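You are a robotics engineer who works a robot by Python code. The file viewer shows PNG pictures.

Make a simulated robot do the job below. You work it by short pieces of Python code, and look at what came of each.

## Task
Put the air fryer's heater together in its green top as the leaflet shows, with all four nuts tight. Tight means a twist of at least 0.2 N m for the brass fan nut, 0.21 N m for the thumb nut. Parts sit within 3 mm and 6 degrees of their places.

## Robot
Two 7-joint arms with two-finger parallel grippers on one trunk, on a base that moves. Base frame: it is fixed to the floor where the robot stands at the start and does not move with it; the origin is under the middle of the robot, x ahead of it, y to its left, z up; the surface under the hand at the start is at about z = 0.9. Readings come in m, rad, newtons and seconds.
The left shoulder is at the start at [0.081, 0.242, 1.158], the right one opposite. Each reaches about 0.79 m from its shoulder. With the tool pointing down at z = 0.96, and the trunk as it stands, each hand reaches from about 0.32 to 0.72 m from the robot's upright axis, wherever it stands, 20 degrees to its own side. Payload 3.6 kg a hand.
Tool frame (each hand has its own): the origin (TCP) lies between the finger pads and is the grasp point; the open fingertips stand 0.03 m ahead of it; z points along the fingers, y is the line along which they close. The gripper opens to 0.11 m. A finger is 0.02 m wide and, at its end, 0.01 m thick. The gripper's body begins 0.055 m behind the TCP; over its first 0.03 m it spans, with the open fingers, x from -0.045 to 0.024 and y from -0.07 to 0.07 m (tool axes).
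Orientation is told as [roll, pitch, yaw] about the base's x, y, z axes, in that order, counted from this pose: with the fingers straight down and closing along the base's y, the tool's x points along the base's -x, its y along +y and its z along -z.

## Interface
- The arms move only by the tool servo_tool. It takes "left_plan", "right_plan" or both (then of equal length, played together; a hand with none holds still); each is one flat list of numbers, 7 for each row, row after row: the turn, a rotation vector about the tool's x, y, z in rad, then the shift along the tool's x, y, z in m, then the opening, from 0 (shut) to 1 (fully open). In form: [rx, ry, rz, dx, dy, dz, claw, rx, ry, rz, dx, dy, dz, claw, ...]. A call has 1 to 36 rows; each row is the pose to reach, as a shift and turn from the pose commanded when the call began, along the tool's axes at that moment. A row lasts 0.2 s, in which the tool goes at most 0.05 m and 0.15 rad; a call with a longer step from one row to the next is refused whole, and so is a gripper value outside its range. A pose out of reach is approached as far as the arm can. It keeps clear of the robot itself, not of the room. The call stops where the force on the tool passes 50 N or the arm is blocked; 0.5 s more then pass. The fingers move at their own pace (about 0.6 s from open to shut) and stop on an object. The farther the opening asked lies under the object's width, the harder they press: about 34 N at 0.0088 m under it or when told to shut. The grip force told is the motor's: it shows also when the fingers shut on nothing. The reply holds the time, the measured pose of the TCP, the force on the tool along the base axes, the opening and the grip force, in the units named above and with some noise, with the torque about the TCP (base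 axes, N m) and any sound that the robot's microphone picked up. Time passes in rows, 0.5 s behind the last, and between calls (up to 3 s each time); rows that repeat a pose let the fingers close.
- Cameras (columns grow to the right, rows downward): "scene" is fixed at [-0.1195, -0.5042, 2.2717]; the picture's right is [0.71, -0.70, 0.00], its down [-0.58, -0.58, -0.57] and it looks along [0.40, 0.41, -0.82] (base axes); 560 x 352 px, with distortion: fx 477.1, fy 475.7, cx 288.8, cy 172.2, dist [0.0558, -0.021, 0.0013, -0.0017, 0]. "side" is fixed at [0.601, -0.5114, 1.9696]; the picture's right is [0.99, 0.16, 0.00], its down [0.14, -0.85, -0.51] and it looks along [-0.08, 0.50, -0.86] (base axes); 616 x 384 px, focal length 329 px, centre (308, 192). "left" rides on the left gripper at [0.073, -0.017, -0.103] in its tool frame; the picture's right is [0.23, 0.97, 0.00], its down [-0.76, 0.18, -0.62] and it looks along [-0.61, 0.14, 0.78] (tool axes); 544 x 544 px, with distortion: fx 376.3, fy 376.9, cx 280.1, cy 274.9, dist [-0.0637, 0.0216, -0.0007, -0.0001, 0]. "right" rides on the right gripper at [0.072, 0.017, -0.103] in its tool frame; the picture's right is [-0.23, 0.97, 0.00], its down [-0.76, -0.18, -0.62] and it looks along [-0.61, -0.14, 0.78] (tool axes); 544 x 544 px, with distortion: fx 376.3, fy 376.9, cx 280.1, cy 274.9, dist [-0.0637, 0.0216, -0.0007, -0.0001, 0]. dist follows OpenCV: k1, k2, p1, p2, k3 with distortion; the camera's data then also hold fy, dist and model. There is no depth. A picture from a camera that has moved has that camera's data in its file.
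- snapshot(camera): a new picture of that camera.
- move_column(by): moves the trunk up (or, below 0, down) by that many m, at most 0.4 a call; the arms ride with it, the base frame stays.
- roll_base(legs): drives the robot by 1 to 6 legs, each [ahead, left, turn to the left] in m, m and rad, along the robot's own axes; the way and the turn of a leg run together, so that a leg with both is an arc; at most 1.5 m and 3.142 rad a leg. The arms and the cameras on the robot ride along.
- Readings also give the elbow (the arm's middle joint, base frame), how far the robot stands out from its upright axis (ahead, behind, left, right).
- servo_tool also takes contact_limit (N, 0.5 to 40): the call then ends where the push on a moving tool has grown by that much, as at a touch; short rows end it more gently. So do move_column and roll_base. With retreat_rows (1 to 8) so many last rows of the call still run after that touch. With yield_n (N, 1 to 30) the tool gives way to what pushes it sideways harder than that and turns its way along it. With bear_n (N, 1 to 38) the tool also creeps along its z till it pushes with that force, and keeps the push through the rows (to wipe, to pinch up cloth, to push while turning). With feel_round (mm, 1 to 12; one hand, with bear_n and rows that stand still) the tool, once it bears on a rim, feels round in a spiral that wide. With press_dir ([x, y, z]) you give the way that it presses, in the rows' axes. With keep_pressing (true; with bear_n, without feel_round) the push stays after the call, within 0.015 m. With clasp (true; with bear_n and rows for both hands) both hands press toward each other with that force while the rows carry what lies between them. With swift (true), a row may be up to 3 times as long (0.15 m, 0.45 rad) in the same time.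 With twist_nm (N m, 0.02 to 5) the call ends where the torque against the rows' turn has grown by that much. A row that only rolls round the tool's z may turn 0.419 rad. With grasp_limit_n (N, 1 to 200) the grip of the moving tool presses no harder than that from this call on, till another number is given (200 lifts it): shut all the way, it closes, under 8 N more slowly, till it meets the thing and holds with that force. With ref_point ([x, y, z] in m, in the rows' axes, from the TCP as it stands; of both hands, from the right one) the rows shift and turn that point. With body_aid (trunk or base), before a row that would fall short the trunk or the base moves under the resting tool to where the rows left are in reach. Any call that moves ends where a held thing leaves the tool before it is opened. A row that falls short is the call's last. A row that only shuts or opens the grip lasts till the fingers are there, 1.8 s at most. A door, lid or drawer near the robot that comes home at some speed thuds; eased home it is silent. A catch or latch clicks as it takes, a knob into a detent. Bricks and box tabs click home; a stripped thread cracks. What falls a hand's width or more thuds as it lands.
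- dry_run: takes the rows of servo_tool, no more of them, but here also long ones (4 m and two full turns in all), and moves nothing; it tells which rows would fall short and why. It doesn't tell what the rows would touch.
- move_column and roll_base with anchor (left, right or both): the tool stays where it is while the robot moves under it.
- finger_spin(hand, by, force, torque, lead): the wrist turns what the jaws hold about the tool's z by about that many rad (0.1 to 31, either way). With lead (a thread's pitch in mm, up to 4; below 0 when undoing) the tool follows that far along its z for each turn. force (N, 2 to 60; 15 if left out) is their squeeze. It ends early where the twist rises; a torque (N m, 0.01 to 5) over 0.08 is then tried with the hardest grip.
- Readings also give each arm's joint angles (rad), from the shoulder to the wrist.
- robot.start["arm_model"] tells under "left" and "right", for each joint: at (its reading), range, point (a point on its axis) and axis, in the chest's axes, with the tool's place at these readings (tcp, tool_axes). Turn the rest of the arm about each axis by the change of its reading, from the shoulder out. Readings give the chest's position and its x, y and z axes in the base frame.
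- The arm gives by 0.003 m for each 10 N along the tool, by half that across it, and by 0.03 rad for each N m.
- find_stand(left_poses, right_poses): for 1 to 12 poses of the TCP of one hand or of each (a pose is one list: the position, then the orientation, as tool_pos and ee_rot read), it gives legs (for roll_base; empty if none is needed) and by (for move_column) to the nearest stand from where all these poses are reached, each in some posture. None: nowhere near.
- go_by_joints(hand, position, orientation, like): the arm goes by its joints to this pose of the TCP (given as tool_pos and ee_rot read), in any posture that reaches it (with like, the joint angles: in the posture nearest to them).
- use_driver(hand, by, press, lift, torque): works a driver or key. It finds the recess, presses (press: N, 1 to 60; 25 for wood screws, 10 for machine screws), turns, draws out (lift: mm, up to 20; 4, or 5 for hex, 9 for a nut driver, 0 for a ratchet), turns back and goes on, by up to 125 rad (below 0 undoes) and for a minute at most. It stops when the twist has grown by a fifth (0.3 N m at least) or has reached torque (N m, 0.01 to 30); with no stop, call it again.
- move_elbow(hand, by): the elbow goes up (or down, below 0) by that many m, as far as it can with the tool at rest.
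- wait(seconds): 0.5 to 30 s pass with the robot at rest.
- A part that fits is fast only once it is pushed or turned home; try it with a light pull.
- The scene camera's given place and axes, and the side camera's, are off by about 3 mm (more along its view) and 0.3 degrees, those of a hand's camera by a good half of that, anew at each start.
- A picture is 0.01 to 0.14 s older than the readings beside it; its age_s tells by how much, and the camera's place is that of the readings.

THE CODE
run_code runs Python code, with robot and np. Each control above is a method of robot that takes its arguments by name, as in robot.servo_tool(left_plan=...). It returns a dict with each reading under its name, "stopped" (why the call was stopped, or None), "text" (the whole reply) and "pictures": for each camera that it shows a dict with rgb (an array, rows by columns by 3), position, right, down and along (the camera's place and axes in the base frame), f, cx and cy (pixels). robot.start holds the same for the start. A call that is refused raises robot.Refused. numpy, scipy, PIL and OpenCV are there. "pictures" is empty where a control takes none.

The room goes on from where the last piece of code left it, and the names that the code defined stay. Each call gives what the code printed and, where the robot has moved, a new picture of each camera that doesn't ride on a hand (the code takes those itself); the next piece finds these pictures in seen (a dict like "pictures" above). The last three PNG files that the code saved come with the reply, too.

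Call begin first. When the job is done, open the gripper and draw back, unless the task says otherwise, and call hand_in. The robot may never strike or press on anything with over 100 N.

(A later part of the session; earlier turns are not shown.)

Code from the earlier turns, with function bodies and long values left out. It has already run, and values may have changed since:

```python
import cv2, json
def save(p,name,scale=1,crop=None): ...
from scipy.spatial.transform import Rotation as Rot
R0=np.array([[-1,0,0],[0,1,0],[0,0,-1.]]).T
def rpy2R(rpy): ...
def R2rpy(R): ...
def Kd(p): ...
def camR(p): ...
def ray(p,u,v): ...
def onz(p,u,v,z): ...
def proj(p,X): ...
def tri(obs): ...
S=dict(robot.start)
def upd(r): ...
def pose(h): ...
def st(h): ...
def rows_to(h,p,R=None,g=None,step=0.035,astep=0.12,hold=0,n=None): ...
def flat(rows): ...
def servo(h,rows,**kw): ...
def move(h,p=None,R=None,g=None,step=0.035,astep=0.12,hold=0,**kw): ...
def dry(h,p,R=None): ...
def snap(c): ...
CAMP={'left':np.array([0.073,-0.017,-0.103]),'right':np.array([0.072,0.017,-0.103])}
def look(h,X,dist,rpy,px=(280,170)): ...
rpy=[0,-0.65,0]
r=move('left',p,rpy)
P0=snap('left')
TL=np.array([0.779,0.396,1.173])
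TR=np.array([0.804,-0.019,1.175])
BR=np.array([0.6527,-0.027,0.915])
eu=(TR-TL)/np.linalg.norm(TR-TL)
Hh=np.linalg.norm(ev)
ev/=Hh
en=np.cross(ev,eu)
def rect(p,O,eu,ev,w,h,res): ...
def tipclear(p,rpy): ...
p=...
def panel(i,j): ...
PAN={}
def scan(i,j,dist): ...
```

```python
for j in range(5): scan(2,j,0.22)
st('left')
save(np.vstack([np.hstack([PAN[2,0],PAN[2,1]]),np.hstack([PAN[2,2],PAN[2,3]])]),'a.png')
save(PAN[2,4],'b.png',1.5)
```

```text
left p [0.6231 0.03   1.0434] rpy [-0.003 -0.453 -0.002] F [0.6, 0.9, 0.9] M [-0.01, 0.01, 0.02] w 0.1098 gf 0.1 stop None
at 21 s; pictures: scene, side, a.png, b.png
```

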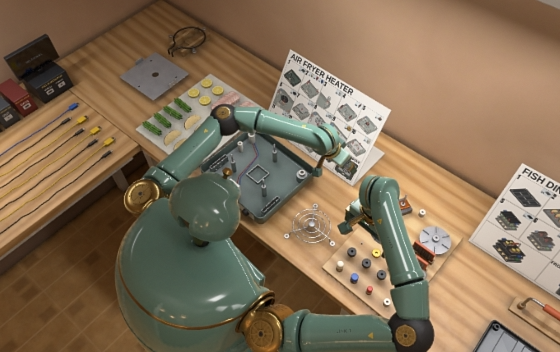

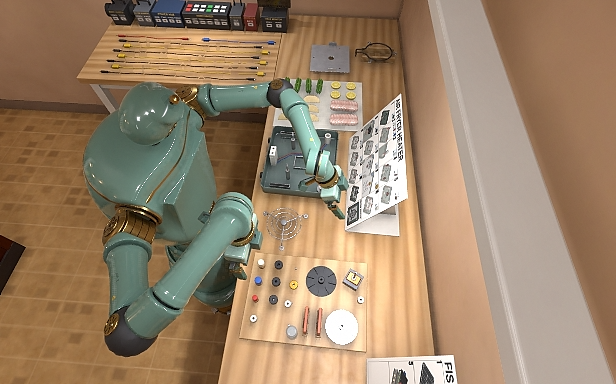

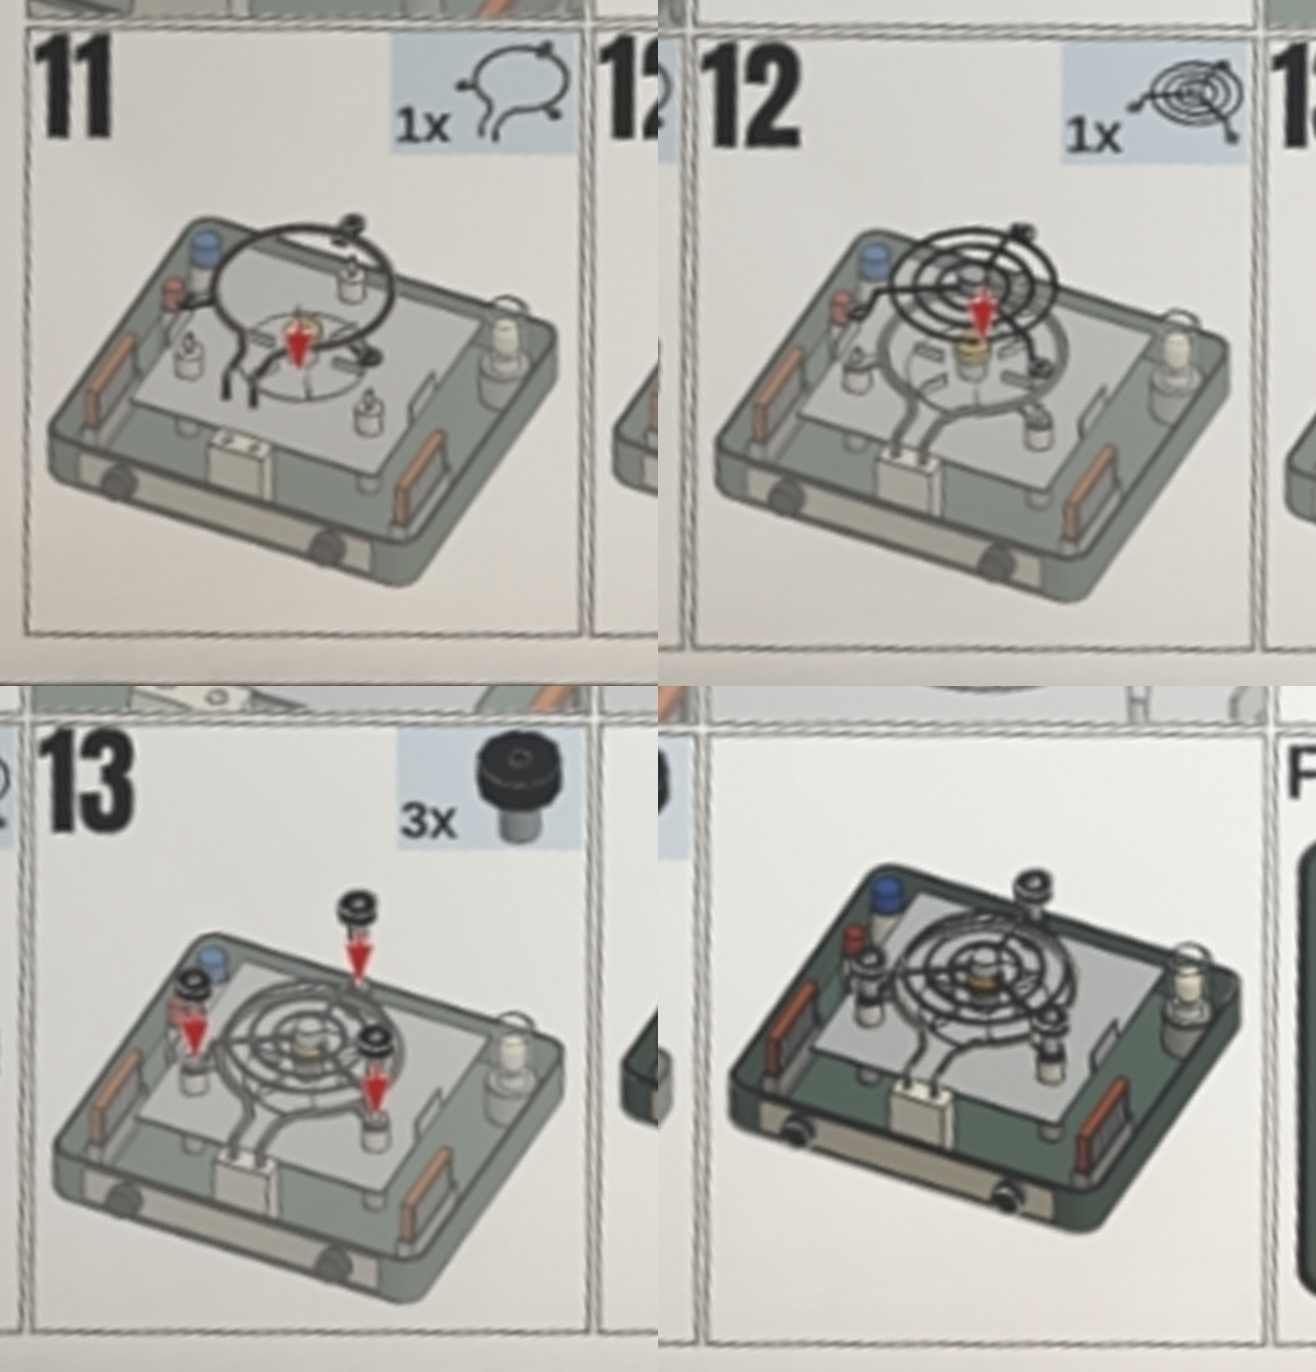

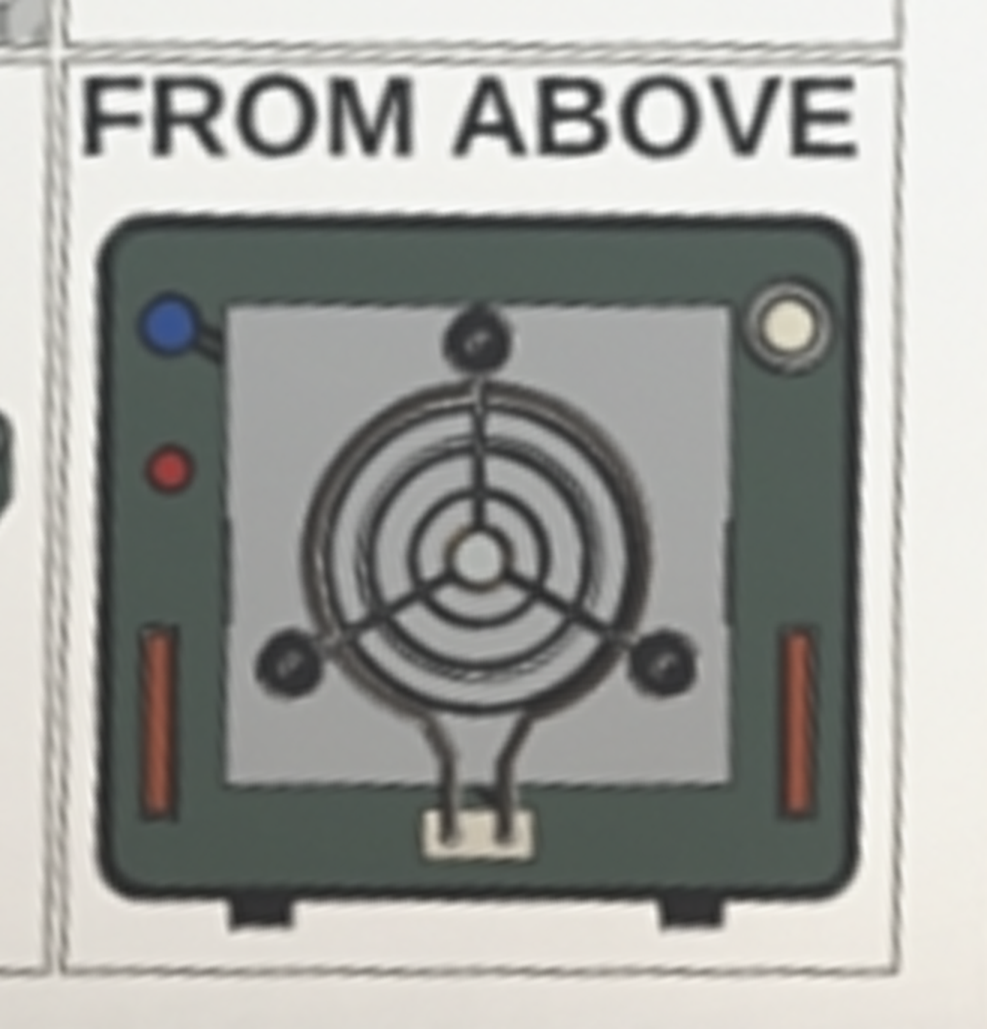

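```python
move('left',[0.55,0.10,1.13],[0,-0.2,0])
C=np.array([0.47,0.17,0.93])
rp=[0,0.25,0]
p=look('left',C,0.33,rp,(280,170)); print(p); print(dry('left',p,rp))
move('left',p,rp,hold=1)
A=[];B=[]
for k in range(6):
    upd(robot.wait(seconds=0.5)); A.append(list(S['left_tool_pos'])+list(S['left_ee_rot'])+list(S['left_contact_force'])+list(S['left_moment'])+[S['left_grip_width']])
    P=snap('left'); B.append(list(P['position'])+list(P['along'])+list(P['right']))
print(np.array(A)); print(np.array(B))
for k in range(3):
    P=snap('left'); print(P['position'],P['along'])
save(P['rgb'][::-1,::-1].copy(),'l.png',2)
```

```text
[0.4676 0.1584 1.1374]
left hand would fall short: row 4 (row 4: joint 5 at its end (1 is at the shoulder); short by 0.021 m and 0.105 rad; another posture of the arm reaches the last pose; with body_aid the robot looks for a place from which the rows are in reach)
  >> left hand out of reach, approached as far as the arm can: row 4 (row 4: joint 5 at its end (1 is at the shoulder); short by 0.023 m and 0.105 rad)
[[ 0.4857  0.1444  1.1365  0.002   0.154   0.001  -0.9     0.      0.4     0.02   -0.02    0.01    0.1098]
 [ 0.4858  0.1444  1.1364  0.002   0.154   0.001  -0.4    -1.2    -0.8    -0.01    0.      0.02    0.1098]
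 [ 0.4858  0.1445  1.1364  0.002   0.154   0.001   0.2     0.1     0.1     0.01   -0.02    0.01    0.1098]
 [ 0.4858  0.1445  1.1364  0.002   0.154   0.001   0.1     0.      0.4     0.04    0.05    0.01    0.1098]
 [ 0.4858  0.1445  1.1364  0.002   0.154   0.001  -0.5     0.1     0.7    -0.03    0.04   -0.02    0.1098]
 [ 0.4858  0.1445  1.1364  0.002   0.154   0.001  -1.      0.4    -0.4    -0.01    0.     -0.01    0.1098]]
[[ 0.4295  0.1272  1.2491  0.4792  0.1451 -0.8657 -0.2263  0.9733  0.0379]
 [ 0.4295  0.1272  1.249   0.4791  0.1449 -0.8657 -0.2261  0.9734  0.0378]
 [ 0.4296  0.1272  1.249   0.4791  0.1449 -0.8657 -0.2261  0.9733  0.0378]
 [ 0.4296  0.1272  1.249   0.4791  0.1449 -0.8657 -0.2262  0.9733  0.0377]
 [ 0.4296  0.1272  1.249   0.4791  0.1449 -0.8657 -0.2262  0.9733  0.0377]
 [ 0.4296  0.1272  1.249   0.4791  0.1449 -0.8657 -0.2262  0.9733  0.0377]]
[0.4296 0.1272 1.249 ] [ 0.4791  0.1449 -0.8657]
[0.4296 0.1272 1.249 ] [ 0.4791  0.1449 -0.8657]
[0.4296 0.1272 1.249 ] [ 0.4791  0.1449 -0.8657]
at 27 s; pictures: scene, side, l.png
```

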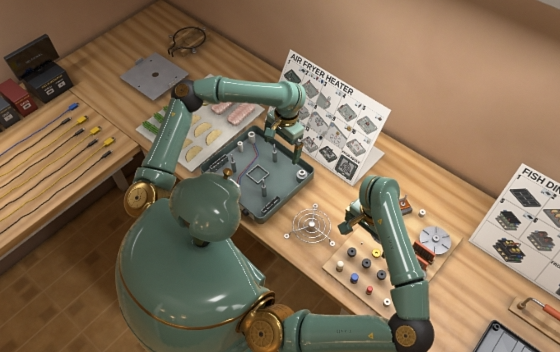

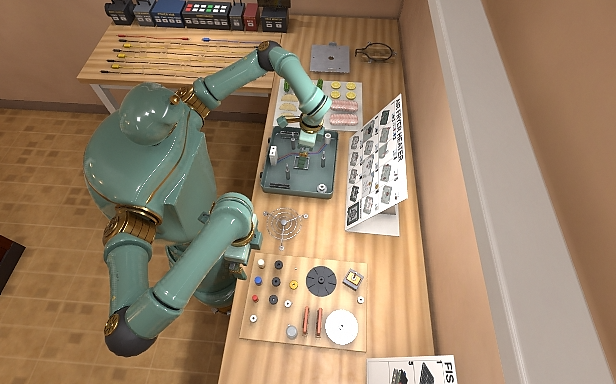

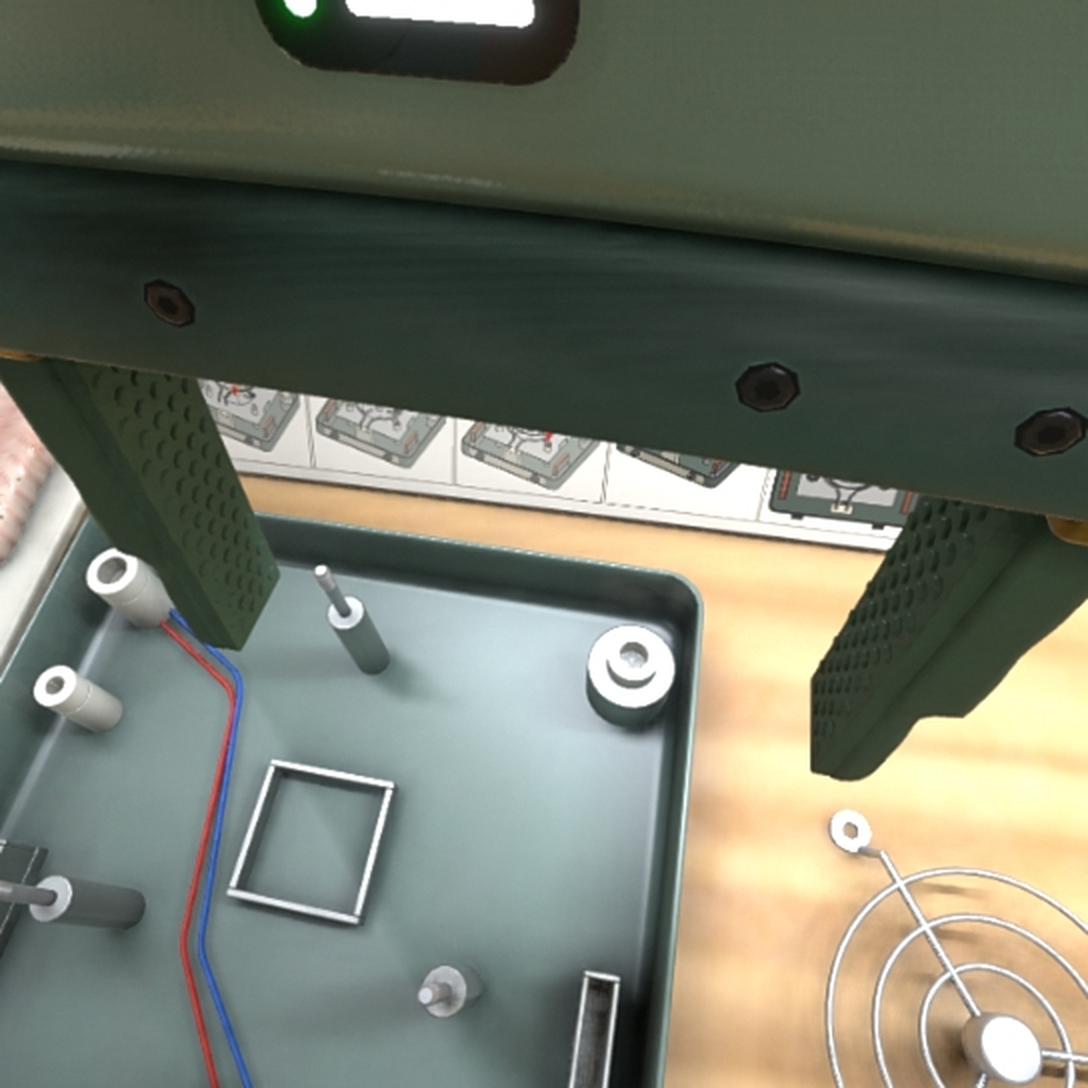

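```python
from scipy.optimize import least_squares
AM=robot.start['arm_model']
def fk(h,q,chest=None):
    m=AM[h]; T=np.eye(4); pts=[]
    for i in range(7):
        a=np.array(m['axis'][i]);a=a/np.linalg.norm(a);pt=np.array(m['point'][i])
        pts.append(T[:3,:3]@pt+T[:3,3])
        Ri=Rot.from_rotvec(a*(q[i]-m['at'][i])).as_matrix(); Ti=np.eye(4);Ti[:3,:3]=Ri;Ti[:3,3]=pt-Ri@pt; T=T@Ti
    p=T[:3,:3]@np.array(m['tcp'])+T[:3,3]; R=T[:3,:3]@np.array(m['tool_axes']).T
    cp,cR=chest if chest else (np.array(S['chest position']),np.array(S['chest axes']).T)
    return cp+cR@p,cR@R,[cp+cR@x for x in pts]
for h in('left','right'):
    p,R,pts=fk(h,S[h+'_joint angles']); print(p,S[h+'_tool_pos'],R2rpy(R),pts[3],S[h+'_elbow'],S[h+'_joint angles'])
def ik(h,p,R,q0,elz=None,lim=True):
    rg=np.array(AM[h]['range'])
    def f(q):
        pp,RR,pts=fk(h,q); e=list((pp-p)*10)+list(Rot.from_matrix(RR@R.T).as_rotvec())
        e+=list(0.003*(q-q0))
        if elz is not None: e.append((pts[3][2]-elz)*1)
        return e
    q0=np.clip(q0,rg[:,0]+1e-3,rg[:,1]-1e-3)
    s=least_squares(f,q0,bounds=(rg[:,0],rg[:,1])); return s.x,np.linalg.norm(s.fun[:6]),fk(h,s.x)[2][3]
rng=np.random.default_rng(0)
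for h,tg in(('left',[0.47,0.17,1.0]),('right',[0.47,0.17,1.0]),('right',[0.5,-0.25,0.96])):
    print(h,tg); rg=np.array(AM[h]['range']); out=[]
    for k in range(14):
        q0=np.array(S[h+'_joint angles']); q0[4:]=rng.uniform(-2.5,2.5,3)
        q,e,el=ik(h,np.array(tg),R0,q0,elz=1.2)
        if e<0.005 and not any(np.abs(q-o).max()<0.3 for o in out): out.append(q); print(q,el)
```

```text
[0.4849 0.1447 1.1383] [0.4858, 0.1445, 1.1364] [0.0025 0.1533 0.002 ] [0.3366 0.3701 1.2887] [0.3375, 0.3705, 1.288] [2.203, 0.513, -1.733, 1.527, 2.859, -2.171, 1.777]
[ 0.4055 -0.2473  1.201 ] [0.4063, -0.2476, 1.2] [ 0.0004 -0.0007 -0.0005] [ 0.2513 -0.4709  1.2905] [0.2528, -0.4723, 1.2895] [2.374, 0.915, -1.609, 1.899, -1.943, 2.393, -2.986]
left [0.47, 0.17, 1.0]
[ 1.8901  0.7124 -1.6813  1.8938  2.2613 -1.8463  1.7567] [0.3315 0.424  1.2002]
[ 1.8896  0.7125 -1.6811  1.8935 -2.0493  1.8466 -2.5537] [0.3315 0.424  1.2001]
right [0.47, 0.17, 1.0]
[ 1.8793 -0.3932 -1.7007  0.8781  2.3666 -1.8316  1.8338] [ 0.3539 -0.0952  1.2   ]
[ 1.8795 -0.3937 -1.7012  0.8776 -1.9287  1.8316 -2.4623] [ 0.3539 -0.095   1.2001]
right [0.5, -0.25, 0.96]
[ 1.9326  0.848  -1.8785  1.79    2.164  -1.6608  1.4146] [ 0.3037 -0.457   1.2   ]
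[ 1.9329  0.8476 -1.8789  1.7901 -1.979   1.6607 -2.7283] [ 0.3038 -0.4569  1.2001]
at 27 s; pictures: none, as the robot has not moved
```

```python
DEL={'left':np.zeros(6),'right':np.zeros(6)}
def shot(h,n=1):
    P=dict(snap(h))
    if n>1:
        ims=[P['rgb'].astype(float)]+[snap(h)['rgb'].astype(float) for k in range(n-1)]
        P['rgb']=np.clip(np.mean(ims,0)+0.5,0,255).astype(np.uint8)
    P['hand']=h; P['tool']=pose(h); P['w']=S[h+'_grip_width']; P['pos0']=np.array(P['position'],float); P['R0']=camR(P); P['base']=list(S['robot x, y, heading'])
    return cor(P)
def cor(P,d=None):
    if 'hand' not in P: return P
    d=DEL[P['hand']] if d is None else d
    Q=dict(P); R=P['R0']@Rot.from_rotvec(d[3:]).as_matrix()
    Q['position']=P['pos0']+P['R0']@d[:3]; Q['right'],Q['down'],Q['along']=R[:,0],R[:,1],R[:,2]
    return Q
def settle(h,t=0.5): return upd(robot.wait(seconds=t))
def flip(P): return P['rgb'][::-1,::-1].copy()
def sheet(ims,name,cols=2,scale=1):
    H=max(i.shape[0] for i in ims);W=max(i.shape[1] for i in ims)
    rows=(len(ims)+cols-1)//cols; out=np.zeros((rows*H,cols*W,3),np.uint8)
    for k,i in enumerate(ims): out[k//cols*H:k//cols*H+i.shape[0],k%cols*W:k%cols*W+i.shape[1]]=i
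    save(out,name,scale)
C=np.array([0.48,0.19,0.95])
plan=[]
for yaw in(0.6,0,-0.6,-1.2,-1.8,-2.5,-3.1):
    rp=[0,0,yaw]; p=look('left',C,0.30,rp,(280,140)); plan.append((p,rp))
    q,e,el=ik('left',p,rpy2R(rp),np.array([2.1,0.7,-1.7,1.9,2.3,-1.8,1.7+yaw])); print(yaw,p,q,round(e,4),el)
```

```text
0.6 [0.464  0.1738 1.1306] [ 2.2695  0.6773 -1.7641  1.7915  2.6602 -1.9921  2.3437] 0.0 [0.3068 0.4152 1.2922]
0 [0.4576 0.1857 1.1306] [ 2.2803  0.7191 -1.7688  1.8264  2.6645 -1.9998  1.7417] 0.0 [0.2991 0.426  1.2907]
-0.6 [0.4591 0.1991 1.1306] [ 2.2813  0.7521 -1.7726  1.8275  2.6652 -2.0168  1.1216] 0.0 [0.2937 0.4343 1.2876]
-1.2 [0.4679 0.2093 1.1306] [ 2.2717  0.7633 -1.7736  1.7946  2.6614 -2.0353  0.4905] 0.0 [0.293  0.437  1.2844]
-1.8 [0.4809 0.2128 1.1306] [ 2.2549  0.7484 -1.7708  1.7391  2.6545 -2.0483 -0.1405] 0.0 [0.2974 0.4333 1.2822]
-2.5 [0.4953 0.2069 1.1306] [ 2.2346  0.7066 -1.7647  1.6717  2.647  -2.0528 -0.8623] 0.0 [0.3066 0.4228 1.2817]
-3.1 [0.5022 0.1952 1.1306] [ 2.2238  0.6653 -1.7597  1.6347  2.6438 -2.0473 -1.4613] 0.0 [0.3142 0.4121 1.2827]
at 27 s; pictures: none, as the robot has not moved
```

```python
VT=[]
for p,rp in plan:
    move('left',p,rp,astep=0.14); settle('left'); VT.append(shot('left',2)); print(S['left_joint angles'],S['left_tool_pos'])
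sheet([P['rgb'][:370] for P in VT[:4]],'a.png',2,1.4)
sheet([P['rgb'][:370] for P in VT[4:]],'b.png',2,1.4)
```

```text
[2.339, 0.668, -1.847, 1.794, 2.667, -1.927, 2.293] [0.4629, 0.1751, 1.131]
[2.234, 0.726, -1.703, 1.827, 2.669, -2.054, 1.785] [0.4594, 0.1853, 1.1316]
[2.11, 0.764, -1.545, 1.833, 2.697, -2.217, 1.295] [0.4589, 0.1992, 1.1294]
[2.007, 0.766, -1.412, 1.798, 2.731, -2.368, 0.775] [0.4671, 0.2081, 1.1304]
[1.965, 0.756, -1.393, 1.745, 2.697, -2.375, 0.131] [0.4803, 0.2139, 1.1321]
[1.948, 0.705, -1.384, 1.672, 2.69, -2.402, -0.574] [0.4958, 0.2063, 1.1286]
[1.948, 0.667, -1.386, 1.641, 2.67, -2.391, -1.18] [0.5008, 0.1947, 1.1327]
at 40 s; pictures: scene, side, a.png, b.png
```

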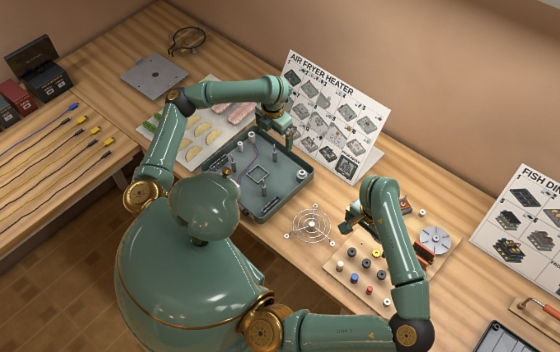

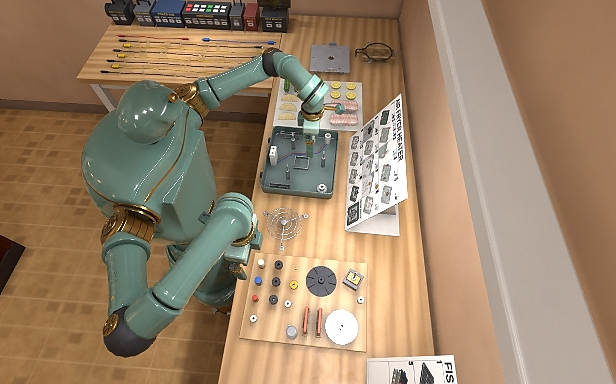

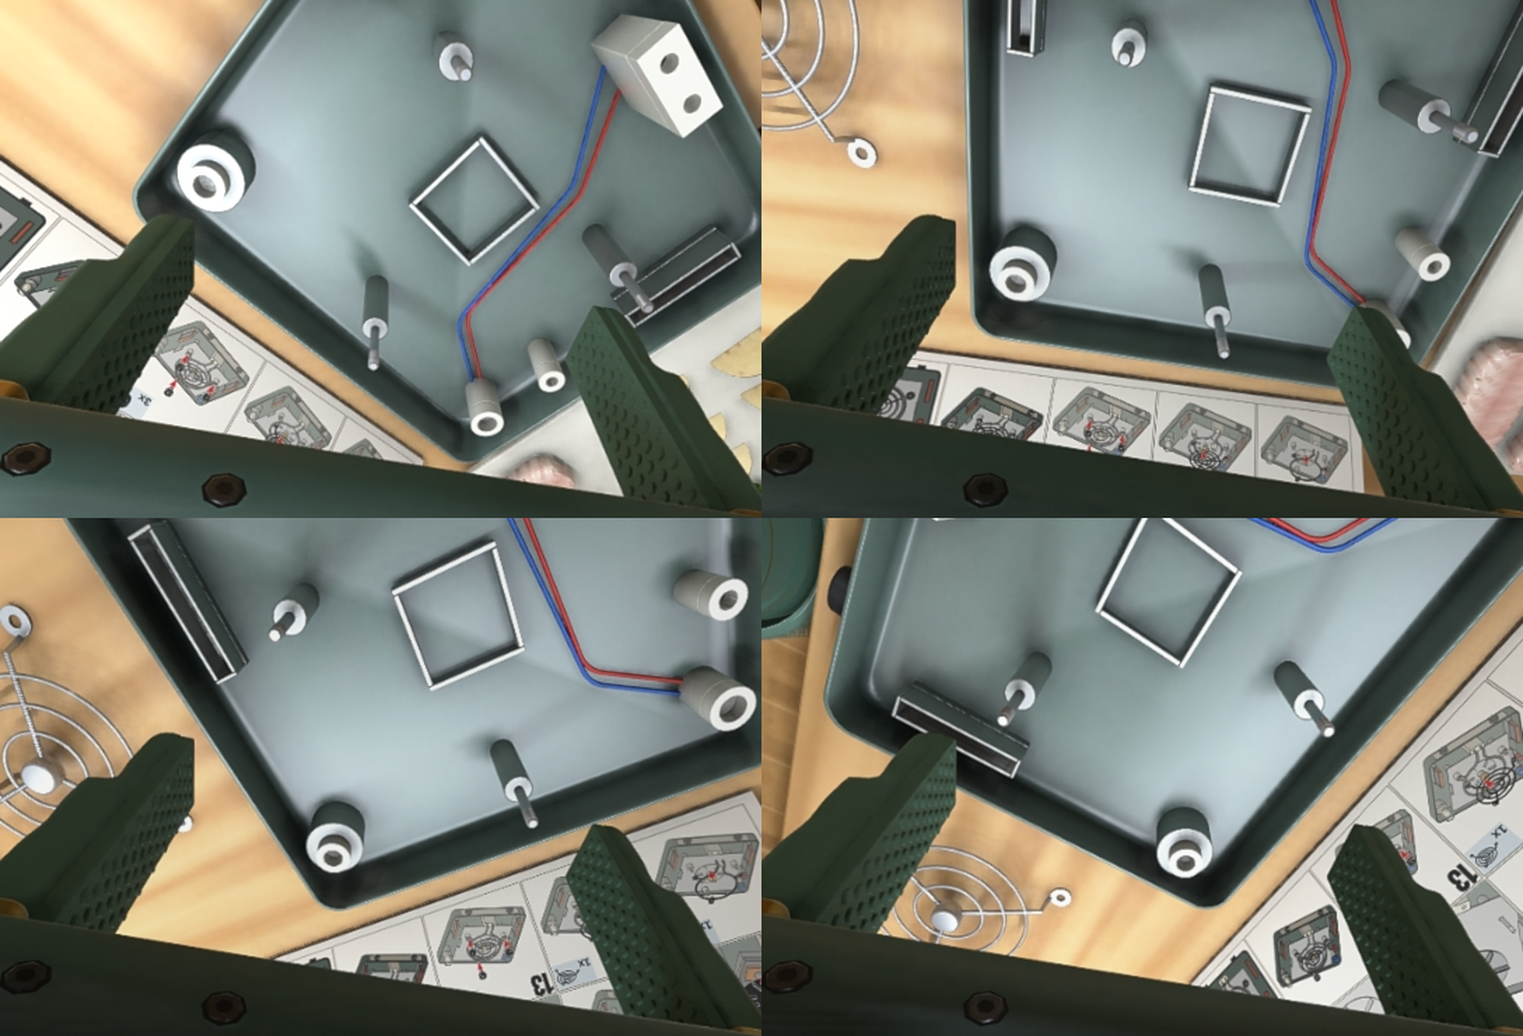

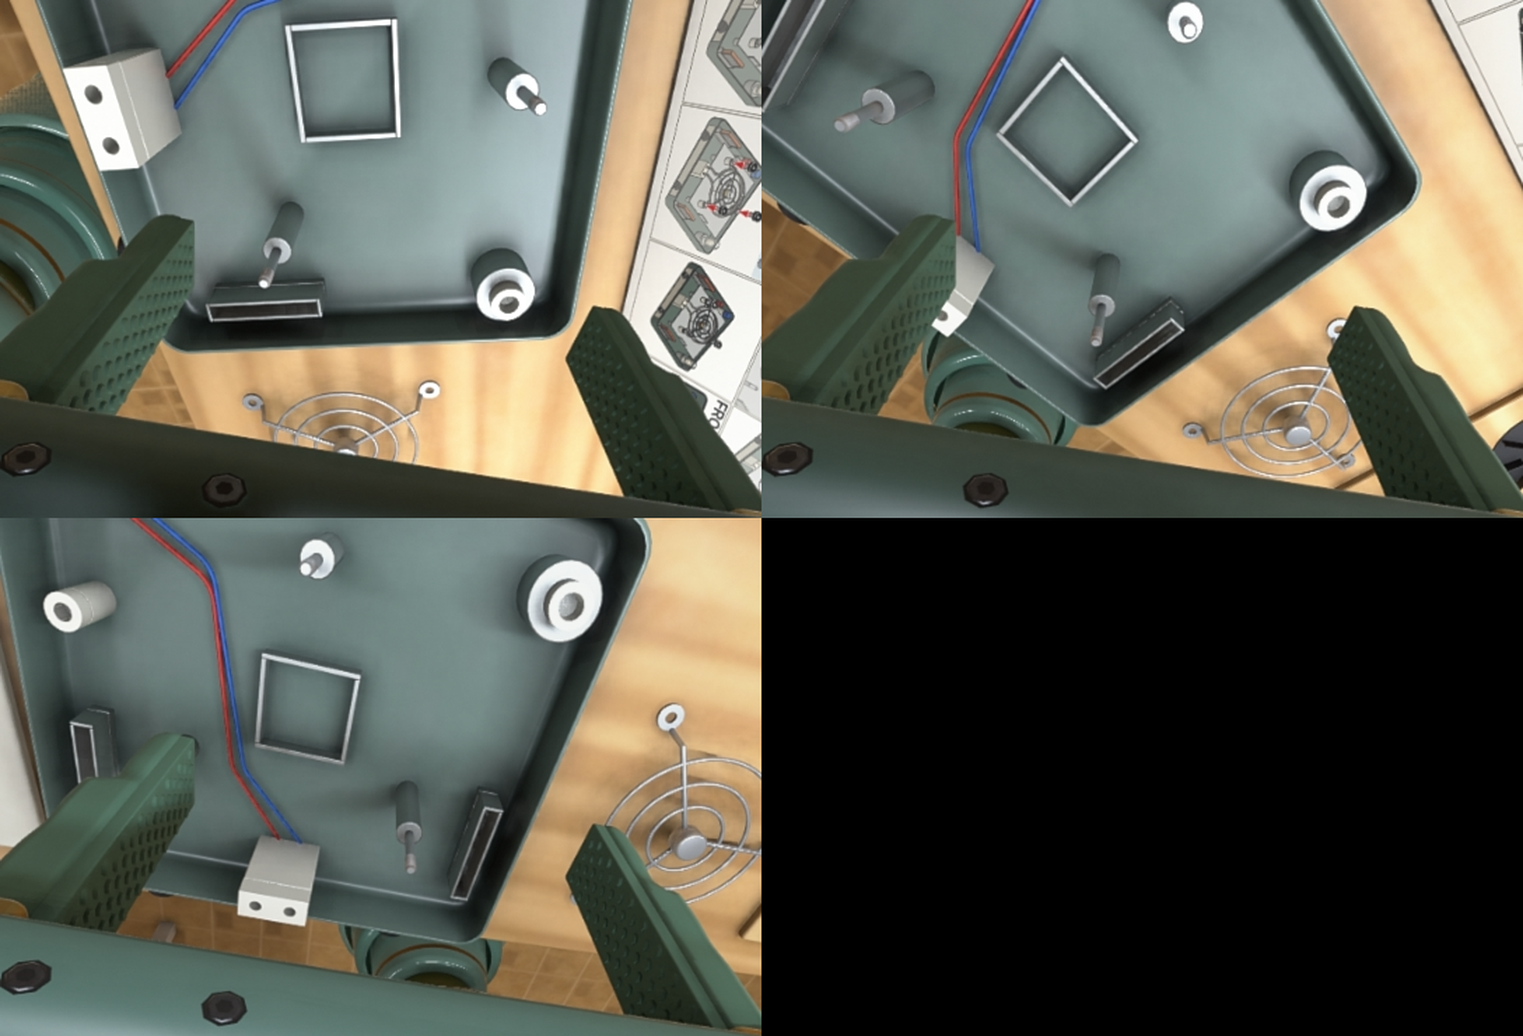

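```python
def px(u,v,s=1.4): return (u+0.5)/s-0.5,(v+0.5)/s-0.5
FE={'bulb':[(0,205,180),(1,256,278),(2,334,335),(3,422,341),(4,507,300),(5,575,204),(6,566,88)],
'red':[(0,551,380),(1,672,266),(2,728,80),(6,63,93)],'blue':[(0,487,423),(2,732,190)],
'tR':[(0,669,63),(4,111,146),(6,289,393)],'tL':[(0,692,103),(4,94,94),(6,255,387)],
'sF':[(0,375,327),(2,518,269),(4,521,91)],'sR':[(0,455,61),(3,258,175),(4,277,247),(6,408,314)],'sL':[(0,622,271),(1,672,116),(5,115,105)],
'pF':[(0,373,366),(2,532,305),(4,540,109)],'pR':[(0,464,75),(3,241,204),(4,264,283)],'pL':[(0,647,308),(1,708,136),(5,79,125)],
'eye':[(1,100,153),(3,299,380),(4,429,390),(6,671,199)],
'm1':[(0,480,137),(1,450,87),(2,393,74),(4,301,141),(5,309,206),(6,346,245)],
'm2':[(0,540,207),(1,549,109),(2,496,24),(4,286,25),(5,236,133),(6,256,226)],
'm3':[(0,469,264),(1,519,206),(2,524,130),(3,480,55),(4,397,19),(5,301,58),(6,263,136)],
'm4':[(0,410,205),(1,427,190),(2,431,170),(3,420,149),(4,400,136),(5,376,141),(6,361,158)]}
XT={}
for k,o in FE.items():
    X,e=tri([(VT[i],*px(u,v)) for i,u,v in o]); XT[k]=X; print(k,X,e)
def zoom(P,X,half=0.02,n=200,z=None):
    O=np.array(X,float)+np.array([half,half,0])
    return rect(P,O,np.array([0,-1.,0]),np.array([-1.,0,0]),2*half-1e-9,2*half-1e-9,2*half/n)
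sheet([zoom(P,XT[k],0.022) for k in('bulb','red','blue','sF','sR') for P in VT],'a.png',7)
```

```text
bulb [0.553  0.1178 0.9364] [0.98, 1.64, 1.41, 0.12, 0.15, 1.96, 0.61]
red [0.484  0.3649 0.941 ] [1.01, 0.62, 0.82, 0.94]
blue [0.5392 0.3636 0.9479] [0.54, 0.54]
tR [0.3431 0.2226 0.9695] [1.4, 0.43, 1.32]
tL [0.3419 0.245  0.969 ] [1.46, 0.17, 1.35]
sF [0.5395 0.2427 0.957 ] [0.81, 0.37, 0.48]
sR [0.4135 0.1622 0.9547] [0.95, 0.37, 0.41, 1.18]
sL [0.4064 0.3127 0.9542] [0.7, 0.46, 0.49]
pF [0.5394 0.2424 0.9977] [0.8, 0.51, 0.45]
pR [0.4141 0.1625 0.9973] [0.79, 0.67, 0.18]
pL [0.4071 0.3117 0.9949] [1.3, 0.56, 1.06]
eye [0.51   0.0099 0.8954] [1.01, 0.77, 0.52, 0.87]
m1 [0.427  0.2085 0.911 ] [1.5, 1.18, 1.49, 1.17, 0.85, 2.41]
m2 [0.4245 0.2663 0.9104] [2.55, 0.68, 1.44, 0.78, 1.55, 1.64]
m3 [0.4809 0.2686 0.9107] [1.76, 1.62, 0.46, 0.94, 0.56, 1.37, 1.31]
m4 [0.4835 0.2113 0.9112] [1.96, 0.48, 0.54, 0.74, 0.16, 1.71, 1.8]
at 40 s; pictures: a.png
```

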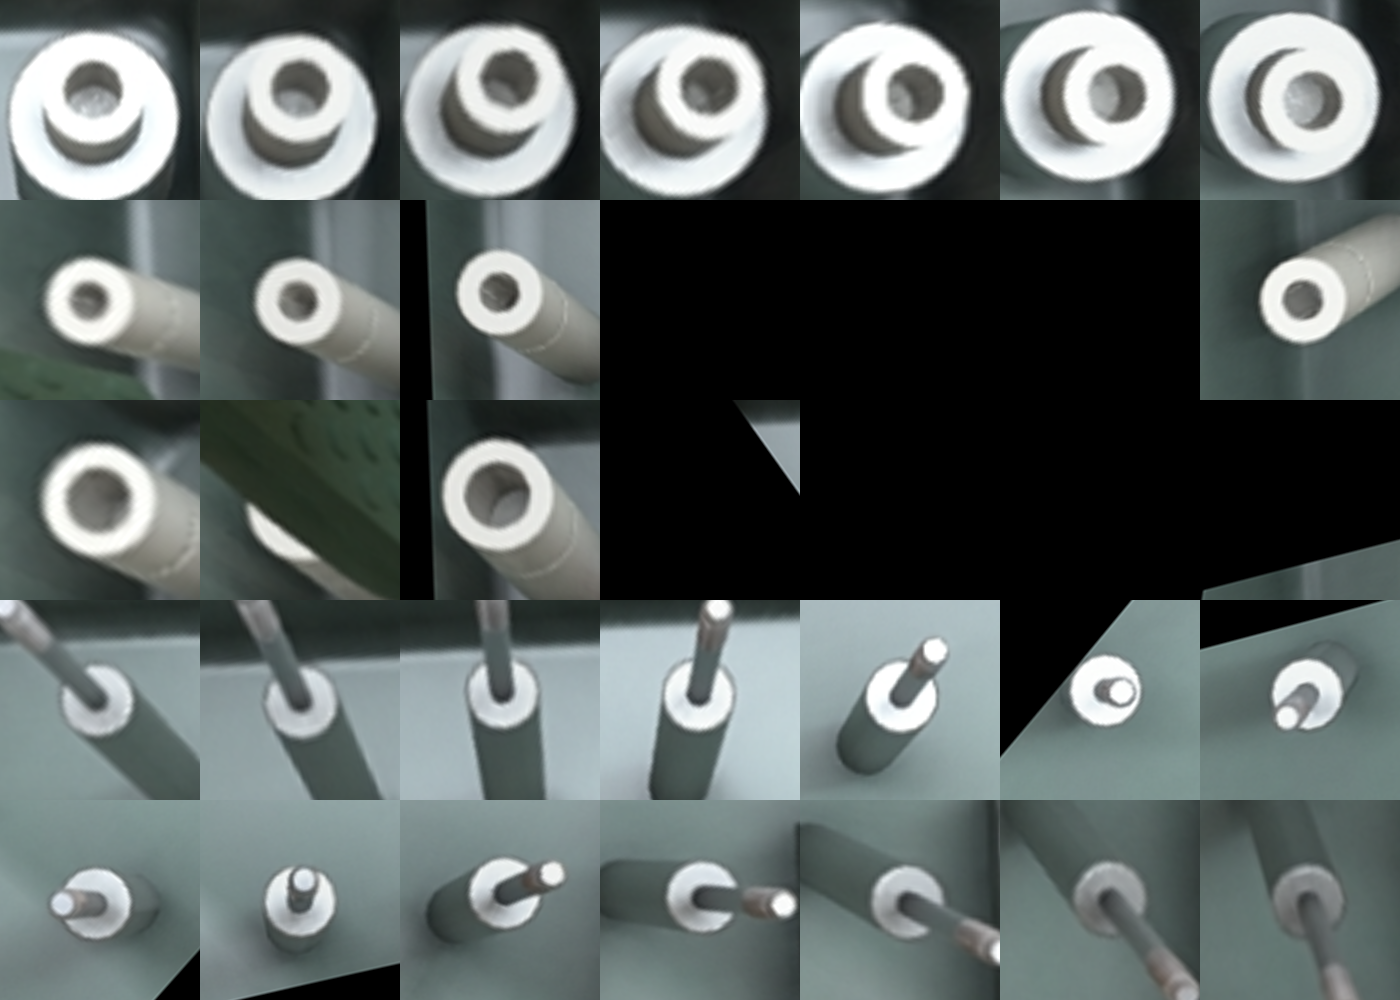

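```python
from scipy.ndimage import map_coordinates, gaussian_filter1d
def circfit(P,X,r,pol,search=0.002,ax=None,chan=None,fixr=False,arc=None,it=3,ret=False):
    """pol=+1: brighter outside; -1: brighter inside; 0 any (colour gradient)"""
    X=np.array(X,float); e1,e2=(np.array([1.,0,0]),np.array([0,1.,0])) if ax is None else ax
    img=P['rgb'].astype(float)
    th=np.linspace(0,2*np.pi,72,endpoint=False) if arc is None else np.radians(np.concatenate([np.arange(a,b,4.) for a,b in arc]))
    for k in range(it):
        s=search*(1 if k==0 else 0.6); rr=np.arange(max(r-s-0.0005,0.0001),r+s+0.0005,0.00005)
        pts=X+rr[None,:,None]*(np.cos(th)[:,None,None]*e1+np.sin(th)[:,None,None]*e2)
        uv=proj(P,pts.reshape(-1,3))
        if uv.min()<1 or uv.max()>542:
            ok=((uv>1)&(uv<542)).all(1).reshape(len(th),-1).all(1)
            if ok.mean()<0.6: return None
        else: ok=np.ones(len(th),bool)
        v=np.stack([map_coordinates(img[...,c],[uv[:,1],uv[:,0]],order=3,mode='nearest') for c in range(3)],-1).reshape(len(th),len(rr),3)
        g=gaussian_filter1d(v,4,axis=1,order=1)
        if pol==0: g=np.linalg.norm(g,axis=2)
        else: g=pol*(g@(np.array(chan,float) if chan is not None else np.ones(3)/3))
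        g[:,:8]=-1e9;g[:,-8:]=-1e9
        i=g.argmax(1); w=g[np.arange(len(th)),i]; ok&=(w>0.2*np.percentile(w,75))&(i>8)&(i<len(rr)-9)
        if ok.sum()<10: return None
        q=np.stack([rr[i]*np.cos(th),rr[i]*np.sin(th)],1)[ok]
        f=lambda a: np.linalg.norm(q-a[:2],axis=1)-(r if fixr else a[2])
        a=least_squares(f,[0,0,r],loss='soft_l1',f_scale=0.0002,x_scale=0.001).x
        a=least_squares(f,a,loss='cauchy',f_scale=0.00015,x_scale=0.001).x
        res=f(a); X=X+a[0]*e1+a[1]*e2
        if not fixr: r=a[2]
    return dict(X=X,r=r,inl=float((np.abs(res)<0.0003).sum()/len(th)),uv=proj(P,X)[0])
CF={'bulb':([0.552,0.1178,0.941],0.0063,1),'bulbB':([0.552,0.1178,0.928],0.018,-1),'red':(XT['red'],0.0042,1),'redO':(XT['red'],0.0092,-1),'blue':(XT['blue'],0.007,1),'blueO':(XT['blue'],0.012,-1),
'tR':(XT['tR'],0.0038,1),'tL':(XT['tL'],0.0038,1),'sF':(XT['sF'],0.0075,-1),'sR':(XT['sR'],0.0075,-1),'sL':(XT['sL'],0.0075,-1),'eye':(XT['eye'],0.009,-1)}
def gather(V,CF,search=0.003,mininl=0.6):
    O={}
    for k,(X,r,pol) in CF.items():
        O[k]=[]
        for i,P in enumerate(V):
            c=circfit(cor(P),X,r,pol,search)
            if c and c['inl']>mininl and abs(c['r']-r)<0.0008: O[k].append((P,c['uv'],c['r'],i))
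        print(k,[(o[3],round(o[2]*1000,2)) for o in O[k]])
    return {k:o for k,o in O.items() if len(o)>=2}
def bundle(O,hands=('left',),X0=None):
    ks=list(O); nh=6*len(hands)
    x0=np.concatenate([DEL[h] for h in hands]+[tri([(cor(o[0]),*o[1]) for o in O[k]])[0] for k in ks])
    def f(x):
        e=[]
        D={h:x[6*i:6*i+6] for i,h in enumerate(hands)}
        for j,k in enumerate(ks):
            for o in O[k]: e+=list(proj(cor(o[0],D.get(o[0]['hand'])),x[nh+3*j:nh+3+3*j])[0]-o[1])
        for h in hands: e+=list(D[h][:3]/0.002*0.2)+list(D[h][3:]/0.003*0.2)
        return np.array(e)
    s=least_squares(f,x0,loss='soft_l1',f_scale=0.3,x_scale=0.001)
    cov=np.linalg.inv(s.jac.T@s.jac)*0.2**2
    print('rms px',np.sqrt(np.mean(s.fun**2)),'med',np.median(np.abs(s.fun)),'before',np.median(np.abs(f(x0)))); print('del',s.x[:nh]*1000,'+-',np.sqrt(np.diag(cov))[:nh]*1000)
    return {h:s.x[6*i:6*i+6] for i,h in enumerate(hands)},{k:s.x[nh+3*j:nh+3+3*j] for j,k in enumerate(ks)}
OL=gather(VT,CF)
D,XX=bundle(OL)
for k in XX: print(k,XX[k])
```

```text
bulb [(0, np.float64(6.24)), (1, np.float64(6.26)), (2, np.float64(6.21)), (3, np.float64(6.24)), (4, np.float64(6.23)), (5, np.float64(6.29)), (6, np.float64(6.34))]
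bulbB []
red [(0, np.float64(4.25)), (1, np.float64(4.34)), (2, np.float64(4.39)), (6, np.float64(4.4))]
redO [(0, np.float64(9.41)), (1, np.float64(9.32)), (2, np.float64(9.27)), (6, np.float64(9.32))]
blue [(0, np.float64(7.21)), (2, np.float64(7.25))]
blueO [(0, np.float64(12.21)), (2, np.float64(12.08))]
tR [(0, np.float64(3.97)), (4, np.float64(3.9)), (5, np.float64(3.74)), (6, np.float64(3.81))]
tL [(0, np.float64(3.98)), (4, np.float64(3.9)), (6, np.float64(3.76))]
sF [(0, np.float64(7.61)), (1, np.float64(7.58)), (2, np.float64(7.48)), (3, np.float64(7.44)), (4, np.float64(7.56)), (5, np.float64(7.62)), (6, np.float64(7.57))]
sR [(0, np.float64(7.64)), (1, np.float64(7.55)), (2, np.float64(7.58)), (3, np.float64(7.67)), (4, np.float64(7.78)), (5, np.float64(7.75)), (6, np.float64(7.58))]
sL [(0, np.float64(7.9)), (1, np.float64(7.68)), (5, np.float64(7.74))]
eye [(1, np.float64(8.61)), (3, np.float64(8.63)), (4, np.float64(8.57)), (6, np.float64(8.49))]
rms px 0.6189917701343199 med 0.23707793934042343 before 0.5543968416993579
del [ -1.2583 -32.171  -11.4707  -0.8388   0.6563   0.8041] +- [ 0.5019  8.9982 11.9717  1.0926  1.9536  2.4169]
bulb [0.5775 0.0946 0.8352]
red [0.4866 0.422  0.8359]
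redO [0.4866 0.422  0.8357]
blue [0.5615 0.4225 0.8405]
blueO [0.5615 0.4224 0.8405]
tR [0.2983 0.2337 0.8719]
tL [0.2971 0.2633 0.8723]
sF [0.5609 0.2598 0.8528]
sR [0.3921 0.1526 0.854 ]
sL [0.3831 0.3526 0.8534]
eye [ 0.5198 -0.0496  0.7723]
at 40 s; pictures: none, as the robot has not moved
```

```python
C=np.array([0.47,0.235,0.95])
plan=[]
for rp,d,pxx in(([0,0.3,-3.1+0.4],0.29,(280,140)),([0.35,0,-1.6],0.29,(280,140)),([-0.3,0,-1.6],0.30,(280,140)),([0,-0.35,-0.8],0.29,(280,140)),([0.3,0,0],0.29,(280,140)),([-0.3,0,0.3],0.3,(280,140)),([0,-0.4,0],0.32,(280,110)),([0,0,1.15],0.3,(280,140))):
    R=Rot.from_euler('xyz',[rp[0],rp[1],0]).as_matrix()@Rot.from_euler('z',rp[2]).as_matrix()@R0; rp=R2rpy(R)
    p=look('left',C,d,rp,pxx); plan.append((p,rp))
    q,e,el=ik('left',p,rpy2R(rp),np.array([2.1,0.7,-1.7,1.9,2.3,-1.8,1.7+rp[2]])); print(rp,p,q,round(e,4),el, p+R@CAMP['left'])
```

```text
[-0.1314 -0.2705 -2.6821] [0.5357 0.2465 1.1089] [ 2.0716  0.6101 -1.7531  1.2711  2.8623 -2.361  -1.1408] 0.0629 [0.3356 0.3964 1.2566] [0.6222 0.293  1.1899]
[-0.0107  0.3498 -1.6019] [0.467  0.1944 1.1174] [ 2.3618  0.5187 -1.9887  1.7762  2.6651 -2.1298  0.2335] 0.0 [0.3138 0.3727 1.3287] [0.4521 0.2281 1.2394]
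[ 0.009  -0.2999 -1.6014] [0.4663 0.3099 1.1159] [ 2.0986  1.1319 -1.6385  1.7597  2.6635 -1.9749 -0.2723] 0.0 [0.2263 0.5111 1.226 ] [0.4515 0.4105 1.1926]
[ 0.2561 -0.2412 -0.8312] [0.3963 0.2463 1.1053] [ 2.2481  1.1262 -1.6801  2.3807  2.2501 -1.8787  1.0495] 0.0 [0.2183 0.5103 1.2472] [0.3018 0.2868 1.1805]
[0.3 0.  0. ] [0.4508 0.181  1.1125] [ 2.3535  0.5361 -1.954   1.8412  2.6591 -2.0783  1.8674] 0.0 [0.3128 0.3772 1.3263] [0.3778 0.1343 1.2058]
[-0.2873  0.0874  0.2873] [0.4499 0.2781 1.1257] [ 2.1346  1.1089 -1.6368  1.8527  2.6735 -1.9394  1.7254] 0.0 [0.2299 0.5074 1.2337] [0.3852 0.2724 1.2353]
[ 0.  -0.4  0. ] [0.3822 0.2341 1.1365] [ 2.3514  1.0939 -1.6514  2.4083  2.3414 -1.9145  1.9281] 0.0 [0.2162 0.5049 1.267 ] [0.2749 0.2171 1.203 ]
[0.   0.   1.15] [0.4648 0.2128 1.1306] [ 2.2552  0.7815 -1.7751  1.8126  2.6435 -2.0261  2.8346] 0.0 [0.2894 0.4406 1.2865] [0.4505 0.1392 1.2336]
at 40 s; pictures: none, as the robot has not moved
```

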